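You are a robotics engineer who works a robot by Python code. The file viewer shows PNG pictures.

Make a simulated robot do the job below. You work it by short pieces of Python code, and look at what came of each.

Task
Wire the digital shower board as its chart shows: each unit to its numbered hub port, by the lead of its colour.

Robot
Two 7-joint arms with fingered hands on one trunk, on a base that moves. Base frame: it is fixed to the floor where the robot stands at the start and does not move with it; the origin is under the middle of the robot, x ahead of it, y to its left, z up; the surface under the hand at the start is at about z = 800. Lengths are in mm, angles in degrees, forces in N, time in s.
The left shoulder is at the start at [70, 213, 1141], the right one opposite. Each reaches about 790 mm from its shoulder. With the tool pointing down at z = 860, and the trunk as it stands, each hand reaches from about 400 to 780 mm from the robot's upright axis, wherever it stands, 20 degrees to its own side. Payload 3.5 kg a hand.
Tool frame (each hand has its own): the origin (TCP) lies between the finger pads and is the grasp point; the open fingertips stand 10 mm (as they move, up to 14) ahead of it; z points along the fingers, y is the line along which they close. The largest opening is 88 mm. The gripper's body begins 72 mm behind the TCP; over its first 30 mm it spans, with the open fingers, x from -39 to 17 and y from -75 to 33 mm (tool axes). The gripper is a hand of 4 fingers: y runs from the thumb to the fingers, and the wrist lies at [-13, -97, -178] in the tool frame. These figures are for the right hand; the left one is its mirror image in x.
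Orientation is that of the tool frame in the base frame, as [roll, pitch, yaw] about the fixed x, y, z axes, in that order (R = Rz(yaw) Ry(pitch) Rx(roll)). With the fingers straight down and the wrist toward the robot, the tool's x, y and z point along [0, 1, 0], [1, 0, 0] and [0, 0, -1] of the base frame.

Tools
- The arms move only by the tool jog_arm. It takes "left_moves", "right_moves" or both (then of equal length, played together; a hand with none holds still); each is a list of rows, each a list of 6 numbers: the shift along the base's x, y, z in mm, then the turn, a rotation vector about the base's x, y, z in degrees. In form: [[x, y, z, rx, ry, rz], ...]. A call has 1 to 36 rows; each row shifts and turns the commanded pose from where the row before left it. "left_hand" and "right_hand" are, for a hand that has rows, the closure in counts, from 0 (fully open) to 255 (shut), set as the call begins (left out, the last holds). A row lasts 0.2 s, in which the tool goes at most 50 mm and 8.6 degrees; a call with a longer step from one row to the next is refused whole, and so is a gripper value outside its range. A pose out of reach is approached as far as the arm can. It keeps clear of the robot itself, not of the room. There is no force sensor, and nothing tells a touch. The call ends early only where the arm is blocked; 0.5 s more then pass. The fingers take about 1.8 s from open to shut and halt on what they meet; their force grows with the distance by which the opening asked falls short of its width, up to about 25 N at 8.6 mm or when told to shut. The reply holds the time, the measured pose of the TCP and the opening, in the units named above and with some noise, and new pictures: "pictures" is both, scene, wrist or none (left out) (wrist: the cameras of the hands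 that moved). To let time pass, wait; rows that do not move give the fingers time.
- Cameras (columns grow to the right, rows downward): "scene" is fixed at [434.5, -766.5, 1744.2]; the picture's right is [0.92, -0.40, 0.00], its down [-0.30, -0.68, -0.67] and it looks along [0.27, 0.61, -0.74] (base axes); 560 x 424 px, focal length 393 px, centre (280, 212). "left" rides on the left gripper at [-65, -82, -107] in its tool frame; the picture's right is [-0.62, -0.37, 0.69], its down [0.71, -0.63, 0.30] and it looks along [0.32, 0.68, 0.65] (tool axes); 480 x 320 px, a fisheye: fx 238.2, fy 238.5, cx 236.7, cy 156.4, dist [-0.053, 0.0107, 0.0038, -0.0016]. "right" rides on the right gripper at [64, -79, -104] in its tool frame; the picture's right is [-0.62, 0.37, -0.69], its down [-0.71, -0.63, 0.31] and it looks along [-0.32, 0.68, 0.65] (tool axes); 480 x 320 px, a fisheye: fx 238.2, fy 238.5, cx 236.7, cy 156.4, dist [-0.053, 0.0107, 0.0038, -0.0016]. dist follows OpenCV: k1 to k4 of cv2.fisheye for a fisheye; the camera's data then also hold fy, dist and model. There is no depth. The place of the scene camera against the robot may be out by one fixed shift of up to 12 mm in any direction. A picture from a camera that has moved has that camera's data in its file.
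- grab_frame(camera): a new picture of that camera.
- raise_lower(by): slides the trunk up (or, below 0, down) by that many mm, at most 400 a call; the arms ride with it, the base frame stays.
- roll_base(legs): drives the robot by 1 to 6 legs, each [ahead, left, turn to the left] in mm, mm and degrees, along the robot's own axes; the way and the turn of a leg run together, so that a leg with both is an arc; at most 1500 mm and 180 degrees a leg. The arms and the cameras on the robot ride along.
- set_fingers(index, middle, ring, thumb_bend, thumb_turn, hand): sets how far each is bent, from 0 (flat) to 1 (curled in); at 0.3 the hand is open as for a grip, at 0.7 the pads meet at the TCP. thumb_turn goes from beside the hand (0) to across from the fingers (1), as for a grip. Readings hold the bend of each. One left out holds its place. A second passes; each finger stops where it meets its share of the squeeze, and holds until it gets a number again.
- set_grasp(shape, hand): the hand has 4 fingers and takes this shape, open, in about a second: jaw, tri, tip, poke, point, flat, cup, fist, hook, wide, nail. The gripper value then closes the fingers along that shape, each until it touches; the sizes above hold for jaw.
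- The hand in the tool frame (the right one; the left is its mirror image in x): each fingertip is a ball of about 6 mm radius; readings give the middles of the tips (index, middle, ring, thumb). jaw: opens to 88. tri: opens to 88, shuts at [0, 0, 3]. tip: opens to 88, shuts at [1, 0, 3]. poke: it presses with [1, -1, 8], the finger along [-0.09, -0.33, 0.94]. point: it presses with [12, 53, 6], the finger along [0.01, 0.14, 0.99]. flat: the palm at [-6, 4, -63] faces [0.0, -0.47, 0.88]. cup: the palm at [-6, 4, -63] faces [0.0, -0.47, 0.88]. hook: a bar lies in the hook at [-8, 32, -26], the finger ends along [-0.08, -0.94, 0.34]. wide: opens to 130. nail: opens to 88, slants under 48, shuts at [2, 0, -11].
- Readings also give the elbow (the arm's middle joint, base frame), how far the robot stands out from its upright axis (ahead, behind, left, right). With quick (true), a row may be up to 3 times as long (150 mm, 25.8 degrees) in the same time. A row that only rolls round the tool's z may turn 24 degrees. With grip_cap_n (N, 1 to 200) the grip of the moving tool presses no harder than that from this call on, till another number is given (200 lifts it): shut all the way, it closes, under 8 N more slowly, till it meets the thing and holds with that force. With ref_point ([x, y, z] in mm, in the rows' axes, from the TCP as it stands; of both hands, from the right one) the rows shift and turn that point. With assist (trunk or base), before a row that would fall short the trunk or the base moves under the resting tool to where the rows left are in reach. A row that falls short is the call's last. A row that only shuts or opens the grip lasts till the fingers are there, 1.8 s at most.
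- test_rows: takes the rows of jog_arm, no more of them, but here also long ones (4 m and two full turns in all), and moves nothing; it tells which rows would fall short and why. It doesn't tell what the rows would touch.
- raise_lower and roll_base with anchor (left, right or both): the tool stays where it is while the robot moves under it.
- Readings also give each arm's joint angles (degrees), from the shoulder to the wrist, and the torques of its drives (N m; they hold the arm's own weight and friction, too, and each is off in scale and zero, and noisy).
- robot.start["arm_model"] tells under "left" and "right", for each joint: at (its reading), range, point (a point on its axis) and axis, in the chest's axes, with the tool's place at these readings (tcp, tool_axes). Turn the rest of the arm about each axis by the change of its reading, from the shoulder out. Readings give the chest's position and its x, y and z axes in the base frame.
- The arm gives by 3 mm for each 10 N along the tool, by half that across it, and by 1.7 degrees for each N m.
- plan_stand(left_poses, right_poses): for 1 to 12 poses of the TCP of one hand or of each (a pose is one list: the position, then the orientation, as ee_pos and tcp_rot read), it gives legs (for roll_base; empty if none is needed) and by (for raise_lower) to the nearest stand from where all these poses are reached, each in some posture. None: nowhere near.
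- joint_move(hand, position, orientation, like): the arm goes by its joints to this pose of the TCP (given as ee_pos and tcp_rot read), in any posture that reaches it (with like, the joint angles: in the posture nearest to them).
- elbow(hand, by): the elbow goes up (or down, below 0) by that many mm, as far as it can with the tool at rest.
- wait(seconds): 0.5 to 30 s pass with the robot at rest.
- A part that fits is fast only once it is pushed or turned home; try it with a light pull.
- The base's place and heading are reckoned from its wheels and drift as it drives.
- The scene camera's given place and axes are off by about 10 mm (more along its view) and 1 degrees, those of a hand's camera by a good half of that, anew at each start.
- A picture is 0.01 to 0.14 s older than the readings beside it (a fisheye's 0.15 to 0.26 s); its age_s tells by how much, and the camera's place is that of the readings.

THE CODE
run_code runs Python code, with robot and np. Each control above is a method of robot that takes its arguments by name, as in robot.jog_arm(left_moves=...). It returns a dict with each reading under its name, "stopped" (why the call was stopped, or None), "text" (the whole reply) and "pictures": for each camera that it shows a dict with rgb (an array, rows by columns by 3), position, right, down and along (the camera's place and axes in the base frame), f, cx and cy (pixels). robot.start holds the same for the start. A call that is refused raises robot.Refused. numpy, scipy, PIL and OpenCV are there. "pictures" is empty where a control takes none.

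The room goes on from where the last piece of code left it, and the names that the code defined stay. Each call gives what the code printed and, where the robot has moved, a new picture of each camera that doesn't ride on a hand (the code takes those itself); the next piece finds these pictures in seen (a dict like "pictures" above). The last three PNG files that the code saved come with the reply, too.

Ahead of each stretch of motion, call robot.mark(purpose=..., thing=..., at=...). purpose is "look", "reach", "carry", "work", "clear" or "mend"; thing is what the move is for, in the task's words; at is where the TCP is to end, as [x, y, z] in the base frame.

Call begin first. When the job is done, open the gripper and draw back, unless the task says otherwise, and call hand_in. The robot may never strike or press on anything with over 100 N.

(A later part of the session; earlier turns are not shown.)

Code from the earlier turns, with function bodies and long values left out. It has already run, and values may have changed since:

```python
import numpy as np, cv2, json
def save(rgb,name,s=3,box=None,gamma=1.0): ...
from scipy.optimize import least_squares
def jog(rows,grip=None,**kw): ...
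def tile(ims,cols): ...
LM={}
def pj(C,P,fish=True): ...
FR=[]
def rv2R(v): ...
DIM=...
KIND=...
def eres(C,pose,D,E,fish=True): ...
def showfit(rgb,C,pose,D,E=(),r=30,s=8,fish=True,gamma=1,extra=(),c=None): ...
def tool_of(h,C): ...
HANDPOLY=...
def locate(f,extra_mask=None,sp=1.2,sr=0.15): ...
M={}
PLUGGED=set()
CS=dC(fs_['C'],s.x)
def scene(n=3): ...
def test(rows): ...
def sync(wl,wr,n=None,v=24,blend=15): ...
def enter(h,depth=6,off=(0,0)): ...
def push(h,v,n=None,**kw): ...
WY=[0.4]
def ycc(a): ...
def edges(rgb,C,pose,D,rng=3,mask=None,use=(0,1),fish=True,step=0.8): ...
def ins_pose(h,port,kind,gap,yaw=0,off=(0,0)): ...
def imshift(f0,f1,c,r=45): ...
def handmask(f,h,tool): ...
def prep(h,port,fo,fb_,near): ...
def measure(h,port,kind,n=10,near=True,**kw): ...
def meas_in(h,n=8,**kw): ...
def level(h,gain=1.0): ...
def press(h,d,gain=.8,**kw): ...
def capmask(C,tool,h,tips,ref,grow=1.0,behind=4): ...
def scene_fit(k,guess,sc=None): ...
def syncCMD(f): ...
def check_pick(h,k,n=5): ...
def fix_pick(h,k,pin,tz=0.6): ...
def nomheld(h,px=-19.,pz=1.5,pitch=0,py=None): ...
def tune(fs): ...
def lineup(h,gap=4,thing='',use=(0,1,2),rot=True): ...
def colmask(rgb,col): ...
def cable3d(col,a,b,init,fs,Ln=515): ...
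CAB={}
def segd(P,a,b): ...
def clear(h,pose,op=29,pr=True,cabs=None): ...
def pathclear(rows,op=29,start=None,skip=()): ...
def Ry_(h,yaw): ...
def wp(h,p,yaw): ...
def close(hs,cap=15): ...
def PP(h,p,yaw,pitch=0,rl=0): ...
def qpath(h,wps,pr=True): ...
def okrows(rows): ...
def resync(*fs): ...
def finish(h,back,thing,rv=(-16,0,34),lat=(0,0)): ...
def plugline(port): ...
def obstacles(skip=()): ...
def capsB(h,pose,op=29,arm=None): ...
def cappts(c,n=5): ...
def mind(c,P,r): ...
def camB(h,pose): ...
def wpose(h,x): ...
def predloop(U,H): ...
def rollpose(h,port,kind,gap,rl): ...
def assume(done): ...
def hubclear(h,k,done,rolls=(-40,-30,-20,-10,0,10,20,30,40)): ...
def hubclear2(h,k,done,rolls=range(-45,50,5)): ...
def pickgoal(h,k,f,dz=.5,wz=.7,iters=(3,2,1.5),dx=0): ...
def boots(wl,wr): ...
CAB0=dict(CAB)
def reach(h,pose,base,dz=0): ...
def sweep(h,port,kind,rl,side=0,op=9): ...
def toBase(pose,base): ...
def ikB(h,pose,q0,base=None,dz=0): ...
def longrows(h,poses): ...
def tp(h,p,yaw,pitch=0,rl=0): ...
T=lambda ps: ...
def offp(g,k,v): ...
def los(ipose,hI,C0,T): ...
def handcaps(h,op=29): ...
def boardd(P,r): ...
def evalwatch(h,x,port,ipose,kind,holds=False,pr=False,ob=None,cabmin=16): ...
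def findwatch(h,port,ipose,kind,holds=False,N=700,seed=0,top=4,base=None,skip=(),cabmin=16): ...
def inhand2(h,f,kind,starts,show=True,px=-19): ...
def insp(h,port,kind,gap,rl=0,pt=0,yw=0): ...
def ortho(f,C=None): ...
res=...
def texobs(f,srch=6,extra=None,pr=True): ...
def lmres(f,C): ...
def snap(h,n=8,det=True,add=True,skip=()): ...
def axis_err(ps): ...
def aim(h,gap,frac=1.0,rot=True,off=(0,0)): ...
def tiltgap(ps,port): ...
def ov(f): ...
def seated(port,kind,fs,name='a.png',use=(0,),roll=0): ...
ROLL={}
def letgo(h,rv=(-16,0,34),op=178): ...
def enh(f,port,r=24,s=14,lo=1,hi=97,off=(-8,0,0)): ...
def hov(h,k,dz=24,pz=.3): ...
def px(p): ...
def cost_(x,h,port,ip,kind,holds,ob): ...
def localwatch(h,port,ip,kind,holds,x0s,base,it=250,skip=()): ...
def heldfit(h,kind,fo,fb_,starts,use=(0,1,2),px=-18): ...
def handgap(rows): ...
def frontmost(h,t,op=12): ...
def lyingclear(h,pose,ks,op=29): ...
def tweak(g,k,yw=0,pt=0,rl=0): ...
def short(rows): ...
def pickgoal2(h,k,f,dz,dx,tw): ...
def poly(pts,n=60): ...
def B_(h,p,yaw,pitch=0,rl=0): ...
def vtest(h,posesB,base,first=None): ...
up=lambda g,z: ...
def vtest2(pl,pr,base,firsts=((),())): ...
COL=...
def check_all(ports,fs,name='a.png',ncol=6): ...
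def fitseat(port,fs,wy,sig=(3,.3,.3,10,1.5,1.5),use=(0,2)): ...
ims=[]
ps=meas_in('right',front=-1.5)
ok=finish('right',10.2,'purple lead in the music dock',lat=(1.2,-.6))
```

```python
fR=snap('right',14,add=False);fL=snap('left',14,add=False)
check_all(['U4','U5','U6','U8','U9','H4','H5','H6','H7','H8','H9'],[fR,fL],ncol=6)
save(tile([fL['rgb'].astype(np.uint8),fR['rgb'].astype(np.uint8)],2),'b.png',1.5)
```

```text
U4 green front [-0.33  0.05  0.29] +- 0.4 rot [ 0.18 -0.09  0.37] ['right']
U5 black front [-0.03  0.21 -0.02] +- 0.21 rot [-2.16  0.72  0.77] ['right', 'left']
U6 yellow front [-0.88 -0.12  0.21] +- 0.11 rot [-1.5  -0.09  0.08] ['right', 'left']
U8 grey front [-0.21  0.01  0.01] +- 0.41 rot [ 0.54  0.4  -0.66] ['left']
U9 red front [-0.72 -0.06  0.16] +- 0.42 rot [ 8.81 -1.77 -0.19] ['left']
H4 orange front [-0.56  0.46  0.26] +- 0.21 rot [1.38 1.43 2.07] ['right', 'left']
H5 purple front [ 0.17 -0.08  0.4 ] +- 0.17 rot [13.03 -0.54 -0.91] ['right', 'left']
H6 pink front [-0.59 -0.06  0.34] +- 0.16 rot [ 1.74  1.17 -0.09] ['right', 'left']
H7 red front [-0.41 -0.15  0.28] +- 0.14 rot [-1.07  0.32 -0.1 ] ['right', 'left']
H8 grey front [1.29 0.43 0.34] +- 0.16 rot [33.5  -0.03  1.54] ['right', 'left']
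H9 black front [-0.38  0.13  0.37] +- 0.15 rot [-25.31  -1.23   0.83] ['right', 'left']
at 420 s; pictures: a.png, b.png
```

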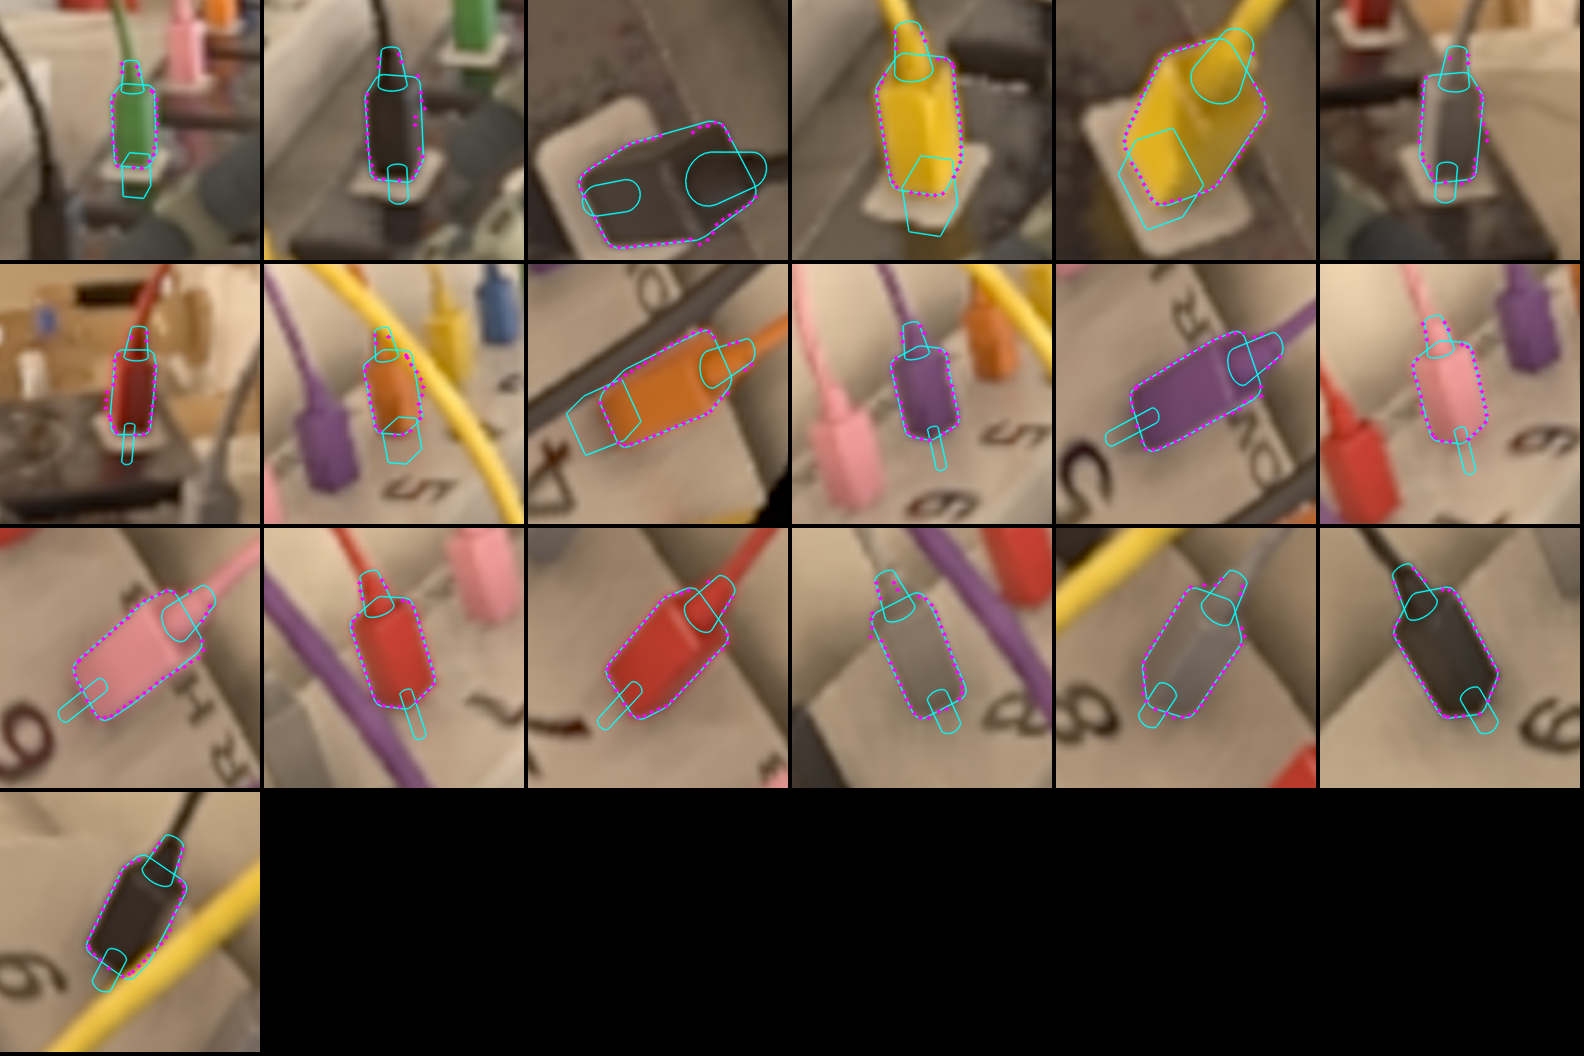

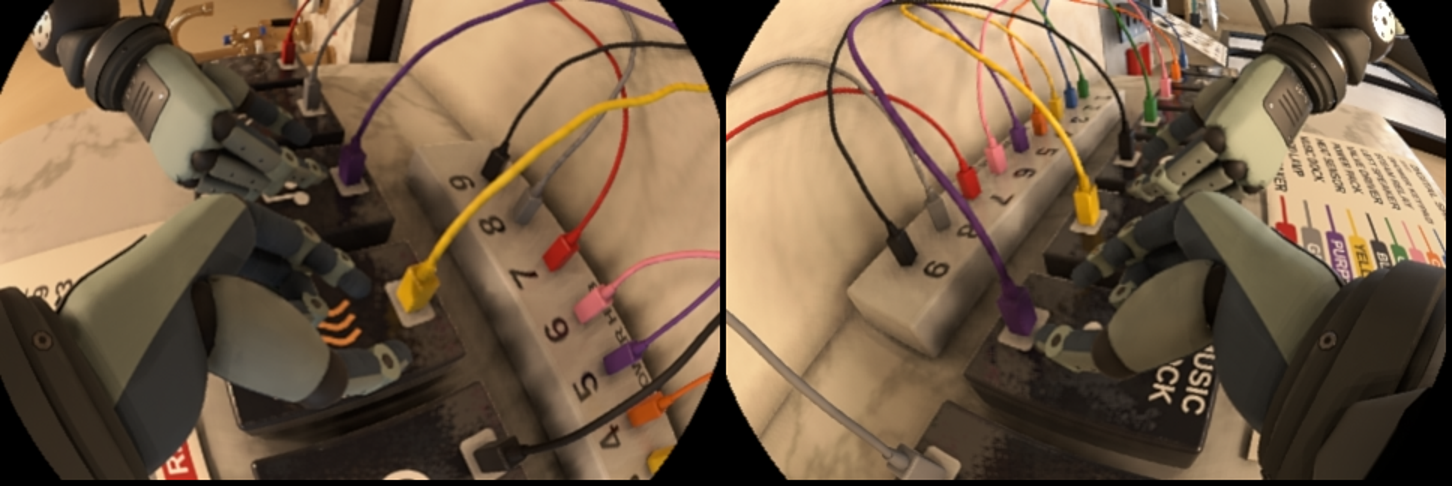

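```python
def vis(f,port,dmax=230):
    if not isinstance(f,dict) or 'C' not in f: return False
    cs=[pj(f['C'],LM[port]+[x,0,0]) for x in (0,-28)]
    return all(10<c[0]<470 and 10<c[1]<310 and not HANDPOLY[f['h']][int(c[1]),int(c[0])] for c in cs)
def dist(f,port):
    C=f['C'];p=C['position'] if isinstance(C,dict) and 'position' in C else (C['p'] if isinstance(C,dict) else C[0]);return np.linalg.norm(np.array(p)-LM[port])
def isyellow(f,port):
    c=pj(f['C'],LM[port]+[-14,0,0]);r,g,b=f['rgb'][int(c[1]),int(c[0])];return r>1.6*b+20 and g>1.4*b+10 and g>.65*r
print(type(fR['C']),len(FR))
for f in FR+[fR,fL]:
    try:
        if vis(f,'U6') and isyellow(f,'U6') and dist(f,'U6')<215:
            ps,_=fitseat('U6',[f],.4,sig=(3,.1,.1,2,.7,.7));ps2,_=fitseat('U6',[f],.1,sig=(3,.1,.1,2,.7,.7));print(f['t'],f['h'],round(dist(f,'U6')),(ps[0]-LM['U6']).round(2),(ps2[0]-LM['U6'])[0].round(2))
    except Exception as e: print('err',e);break
```

```text
<class 'tuple'> 150
149.6 right 206 [-0.16 -0.04  0.31] -0.06
411.0 left 204 [-1.24 -0.06  0.23] -1.07
420.2 left 204 [-1.62  0.03  0.45] -1.29
420.2 left 204 [-1.78  0.04  0.5 ] -1.42
at 420 s; pictures: none, as the robot has not moved
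```

```python
rowsY=[]
for f in FR+[fR,fL]:
    if vis(f,'U6') and isyellow(f,'U6') and dist(f,'U6')<340 and f['t']>149:
        v=np.array(f['C'][0])-LM['U6'];az=np.degrees(np.arccos(-v[0]/np.linalg.norm(v)))
        g=dict(f);locate(g)
        ps,_=fitseat('U6',[g],.4,sig=(3,.1,.1,2,.7,.7));print(f['t'],f['h'],round(dist(f,'U6')),'angle',round(az),(ps[0]-LM['U6']).round(2),len(g['obs']),sum(len(e) for n,e in g['FE']));rowsY.append((az,g))
```

```text
149.6 right 206 angle 39 [-0.16 -0.04  0.31] 13 163
149.6 left 245 angle 40 [-0.51  0.01 -0.02] 16 319
392.4 right 218 angle 34 [-0.46 -0.05  0.02] 8 233
401.1 left 249 angle 53 [-0.81 -0.02  0.21] 6 146
401.1 right 219 angle 34 [-0.68 -0.08  0.  ] 9 251
411.0 left 204 angle 32 [-1.24 -0.06  0.23] 5 194
420.2 right 262 angle 53 [-0.49  0.02  0.07] 4 160
420.2 left 204 angle 32 [-1.62  0.03  0.45] 5 170
420.2 right 262 angle 53 [-0.51  0.02  0.07] 4 162
420.2 left 204 angle 32 [-1.78  0.04  0.5 ] 4 167
at 420 s; pictures: none, as the robot has not moved
```

```python
syncCMD(fR);syncCMD(fL)
CAB0['purple']=predloop('U7','H5');CAB['purple']=CAB0['purple'];PL0=set(PLUGGED)
for nl in (-215,-195,-175):
    wl=[wp('left',(-95,-40,1050),12),wp('left',(nl,190,1050),22)]
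    wr=[wp('right',(-95,-235,1050),-6),wp('right',(nl,-330,1050),-22)]
    rows=sync(wl,wr,v=38,blend=25);ok=test(rows)
    if ok: break
pathclear(rows,60);g=handgap(rows)
if ok and g>20:
    robot.mark(purpose='clear',thing='the wired board',at=[float(v) for v in wr[-1][0]])
    r=jog(rows,{'left':60,'right':60})
    fR=snap('right',14,add=False);fL=snap('left',14,add=False)
    save(tile([fL['rgb'].astype(np.uint8),fR['rgb'].astype(np.uint8)],2),'b.png',1.5)
```

```text
11 rows: ['every row is in reach']
  left cables {} max n -37 min z 1023
  right cables {} max n -37 min z 1020
  hand gap 47
t 423.4 left err [-3.22  2.14  1.9   0.43 -0.07  0.24] open 68.2 q [167.5, 65.3, -1.6, 143.2, 14.9, 18.9, -122.8] chest z 1239.4
t 423.4 right err [-2.34  0.44  2.4   0.09  0.09  0.55] open 71.2 q [150.9, 19.5, -37.4, 141.3, -52.2, 12.9, -125.8] chest z 1239.4
at 423 s; pictures: scene, b.png
```

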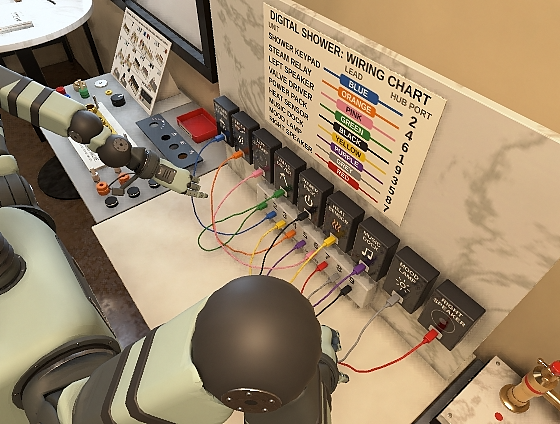

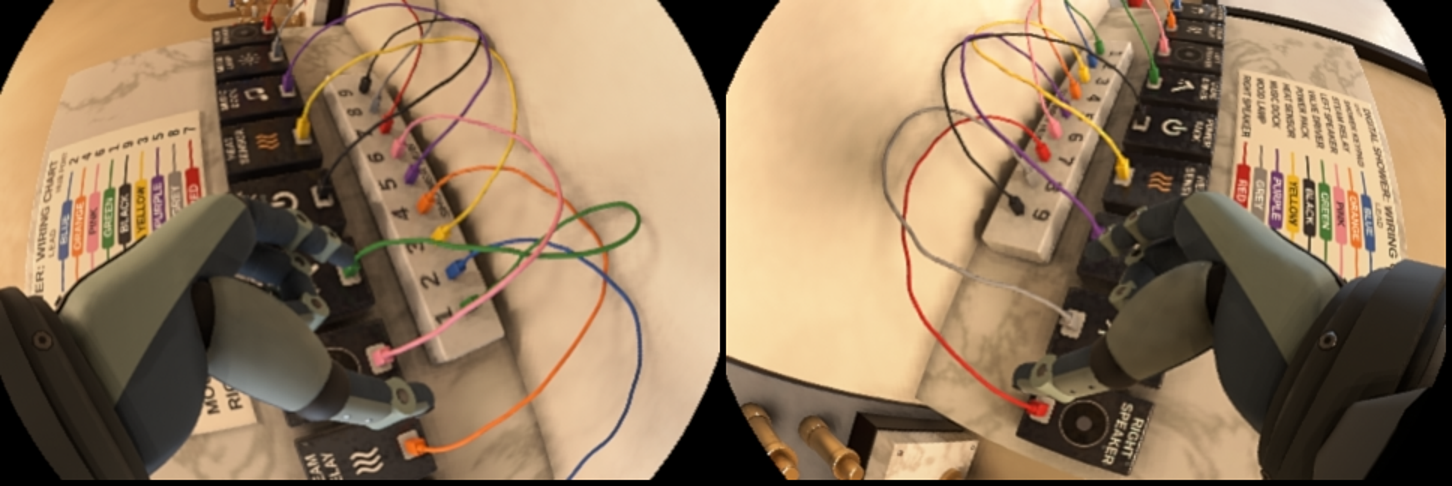

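```python
sc=scene(8)
im=cv2.resize(np.ascontiguousarray(sc['rgb'].astype(np.uint8))[0:400,170:490],None,fx=3.2,fy=3.2,interpolation=cv2.INTER_CUBIC);save(im,'a.png',1)
s0=robot.start['pictures']['scene']['rgb'].astype(np.uint8)
save(tile([s0,sc['rgb'].astype(np.uint8)],2),'b.png',1.35)
check_all(['U2','U3','U4','U5','U6','U7','U8','U9','H2','H3','H4','H5','H6','H7','H9'],[fR,fL],name='c.png',ncol=8)
```

```text
U2 orange front [-2.56  0.09  0.39] +- 0.92 rot [1.31 1.91 0.28] ['right', 'left']
U3 pink front [ 4.48 -0.52  4.35] +- 0.73 rot [  0.14 -13.01   0.59] ['right', 'left']
U4 green front [9.58 0.02 0.16] +- 0.91 rot [36.55  1.1  -0.82] ['right']
U5 black front [-1.43  0.19 -0.14] +- 0.47 rot [-1.12 -5.25 -5.16] ['right', 'left']
U6 yellow front [-0.74 -0.09  0.77] +- 0.41 rot [-4.81 -0.83  0.49] ['right', 'left']
U7 purple front [ 0.34 -0.19 -0.09] +- 0.52 rot [-22.87  -1.01   1.  ] ['right', 'left']
U8 grey front [ 6.79 -0.48  5.04] +- 0.69 rot [-15.78 -20.45  -9.09] ['right', 'left']
U9 red front [-2.05 -0.36  0.26] +- 0.86 rot [-2.57  3.25 -1.85] ['right', 'left']
H2 blue front [ 0.01 -0.28 -0.09] +- 0.45 rot [-3.23  1.15 -0.67] ['right', 'left']
H3 yellow front [-2.84 -0.03  0.22] +- 0.6 rot [-8.8   3.4  -2.36] ['right', 'left']
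H4 orange front [-0.99 -0.05  0.3 ] +- 0.47 rot [-9.79  1.31 -0.05] ['right', 'left']
H5 purple front [-0.55 -0.02 -0.07] +- 0.39 rot [24.03  1.67 -1.99] ['right', 'left']
H6 pink front [-0.12 -0.04  0.46] +- 0.38 rot [7.92 0.41 0.27] ['right', 'left']
H7 red front [-0.79 -0.03  0.24] +- 0.34 rot [1.11 0.84 0.37] ['right', 'left']
H9 black front [-0.44 -0.04 -0.18] +- 0.43 rot [-27.88  -0.44   0.51] ['right', 'left']
at 423 s; pictures: a.png, b.png
```

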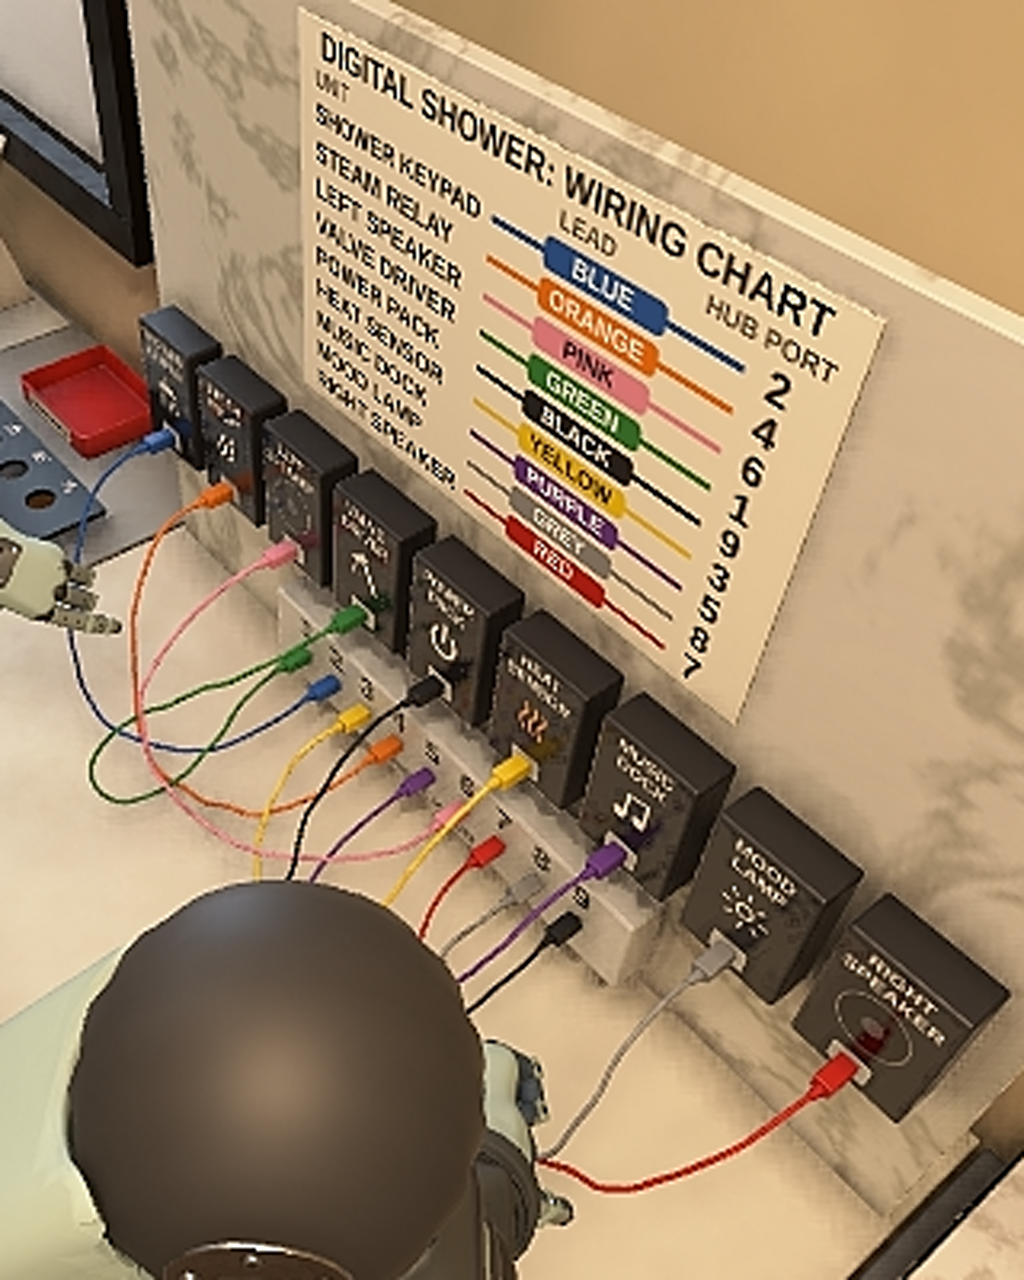

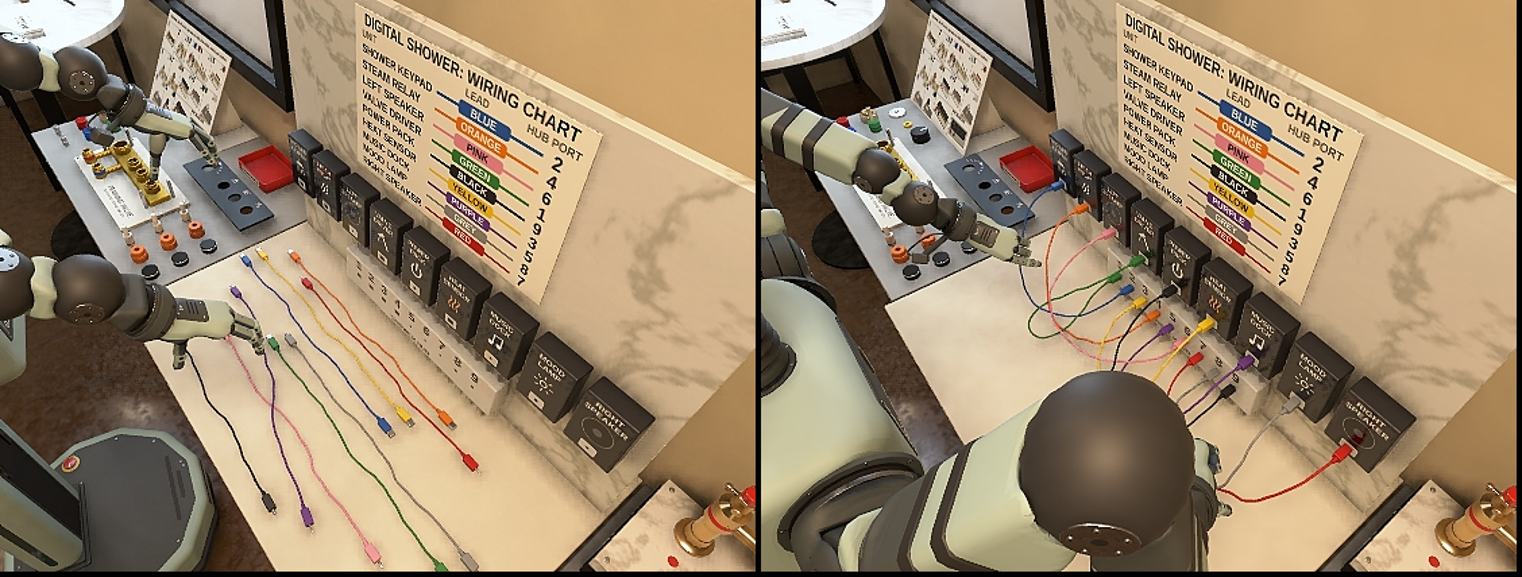

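```python
late=[f for f in FR if f['t']>392]
for port in ('U1','U2','U3','H1','H2','H3','H4','U8','U9'):
    o=[]
    for f in late:
        if vis(f,port):
            v=np.array(f['C'][0])-LM[port];d=np.linalg.norm(v);az=np.degrees(np.arccos(-v[0]/d))
            if az>48 and d<620:
                g=dict(f);locate(g)
                try: ps,_=fitseat(port,[g],1. if KIND[COL[port]]=='barrel' else .3,sig=(3,.1,.1,2 if KIND[COL[port]]=='usb' else 8,.7,.7));o.append((f['t'],round(d),round(az),round(float((ps[0]-LM[port])[0]),1)))
                except Exception as e: pass
    print(port,o)
# scene camera: shift of each plug's colour centroid along its axis, against the flush outline
res={};ims=[]
for port in [f'U{i}' for i in range(1,10)]+[f'H{i}' for i in range(1,10)]:
    D=DIM[KIND[COL[port]]];Rr=rv2R([ROLL.get(port,0),0,0]);WY[0]=1. if KIND[COL[port]]=='barrel' else .3;x=0.
    for rng in (1.6,1.2):
        E=edges(sc['rgb'],CS,(LM[port]+[x,0,0],Rr),D,rng,None,(0,),fish=False,step=.5)
        x=least_squares(lambda y:np.r_[eres(CS,(LM[port]+[y[0],0,0],Rr),D,E,False)/.4,y[0]/4],[x],loss='cauchy',f_scale=2).x[0]
    res[port]=round(float(x),1);ims.append(showfit(sc['rgb'],CS,(LM[port].copy(),Rr),D,r=11,s=10,fish=False))
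print(res);save(tile(ims,6),'a.png',1)
```

```text
Traceback (most recent call last):
  File "code332", line 1, in <module>
    late=[f for f in FR if f['t']>392]
                           ~^^^^^
KeyError: 't'
at 423 s; pictures: none, as the robot has not moved
```

```python
late=[f for f in FR if f.get('t',0)>392]
for port in ('U1','U2','U3','H1','H2','H3','H4','U8','U9'):
    o=[]
    for f in late:
        if vis(f,port):
            v=np.array(f['C'][0])-LM[port];d=np.linalg.norm(v);az=np.degrees(np.arccos(-v[0]/d))
            if az>48 and d<620:
                g=dict(f);locate(g)
                try: ps,_=fitseat(port,[g],1. if KIND[COL[port]]=='barrel' else .3,sig=(3,.1,.1,2 if KIND[COL[port]]=='usb' else 8,.7,.7));o.append((f['t'],round(d),round(az),round(float((ps[0]-LM[port])[0]),1)))
                except Exception as e: pass
    print(port,o)
res={};ims=[]
for port in [f'U{i}' for i in range(1,10)]+[f'H{i}' for i in range(1,10)]:
    D=DIM[KIND[COL[port]]];Rr=rv2R([ROLL.get(port,0),0,0]);WY[0]=1. if KIND[COL[port]]=='barrel' else .3;x=0.
    for rng in (1.6,1.2):
        E=edges(sc['rgb'],CS,(LM[port]+[x,0,0],Rr),D,rng,None,(0,),fish=False,step=.5)
        x=least_squares(lambda y:np.r_[eres(CS,(LM[port]+[y[0],0,0],Rr),D,E,False)/.4,y[0]/4],[x],loss='cauchy',f_scale=2).x[0]
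    res[port]=round(float(x),1);ims.append(showfit(sc['rgb'],CS,(LM[port].copy(),Rr),D,r=11,s=10,fish=False))
print(res);save(tile(ims,6),'a.png',1)
```

```text
U1 []
U2 [(392.4, 527, 70, -1.0), (401.1, 528, 70, -1.4), (411.0, 618, 73, -2.2), (420.2, 616, 75, -1.5)]
U3 [(392.4, 436, 66, 1.5), (401.1, 437, 66, 5.1), (411.0, 524, 70, 3.2), (420.2, 522, 72, 3.2)]
H1 [(392.4, 457, 67, 0.6), (401.1, 459, 67, 0.4), (411.0, 533, 71, -0.3), (420.2, 537, 73, -0.2)]
H2 [(392.4, 422, 65, 0.3), (401.1, 265, 55, -0.8), (401.1, 423, 65, -0.1), (411.0, 493, 69, 0.1), (420.2, 499, 72, -0.2)]
H3 [(392.4, 243, 50, -0.8), (392.4, 389, 62, -1.3), (401.1, 259, 54, -0.7), (401.1, 390, 62, -1.5), (411.0, 455, 67, -2.6), (411.0, 294, 54, -0.9), (420.2, 461, 70, 0.1), (420.2, 294, 54, -0.7)]
H4 [(392.4, 245, 50, -0.4), (392.4, 358, 60, -0.6), (401.1, 260, 54, -0.4), (401.1, 359, 60, -0.7), (411.0, 418, 65, -0.3), (411.0, 278, 51, -0.4), (420.2, 425, 68, -0.2), (420.2, 279, 52, -0.3)]
U8 [(392.4, 413, 68, -1.0), (401.1, 416, 69, 5.0), (411.0, 329, 58, -4.8), (420.2, 329, 58, 0.2)]
U9 [(392.4, 506, 72, -1.5), (401.1, 508, 73, -1.7), (411.0, 414, 65, 3.0), (420.2, 414, 65, -0.4)]
{'U1': 4.1, 'U2': 0.2, 'U3': 3.2, 'U4': 3.0, 'U5': 0.5, 'U6': -0.5, 'U7': 1.4, 'U8': 3.7, 'U9': -0.4, 'H1': 0.5, 'H2': -0.2, 'H3': -1.5, 'H4': -0.7, 'H5': 0.2, 'H6': -2.4, 'H7': -0.5, 'H8': 2.0, 'H9': -0.3}
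at 423 s; pictures: a.png
```

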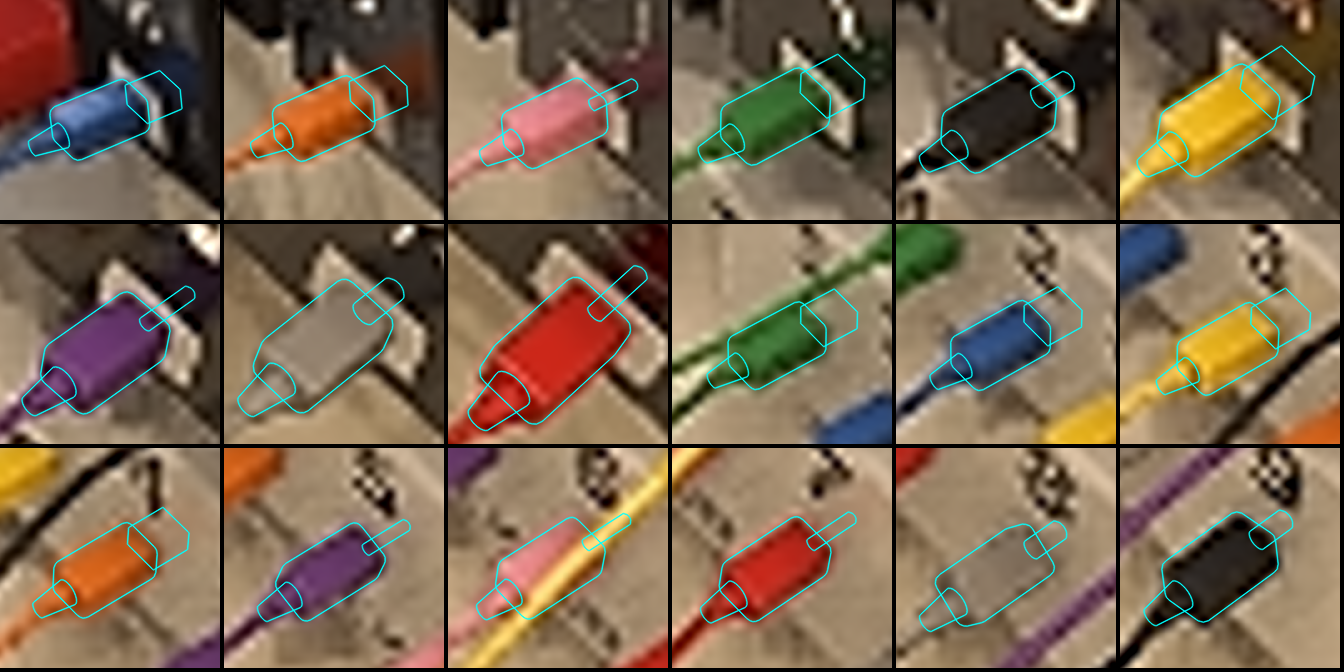

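Request:
hand_in()

```text
Handed in.
```

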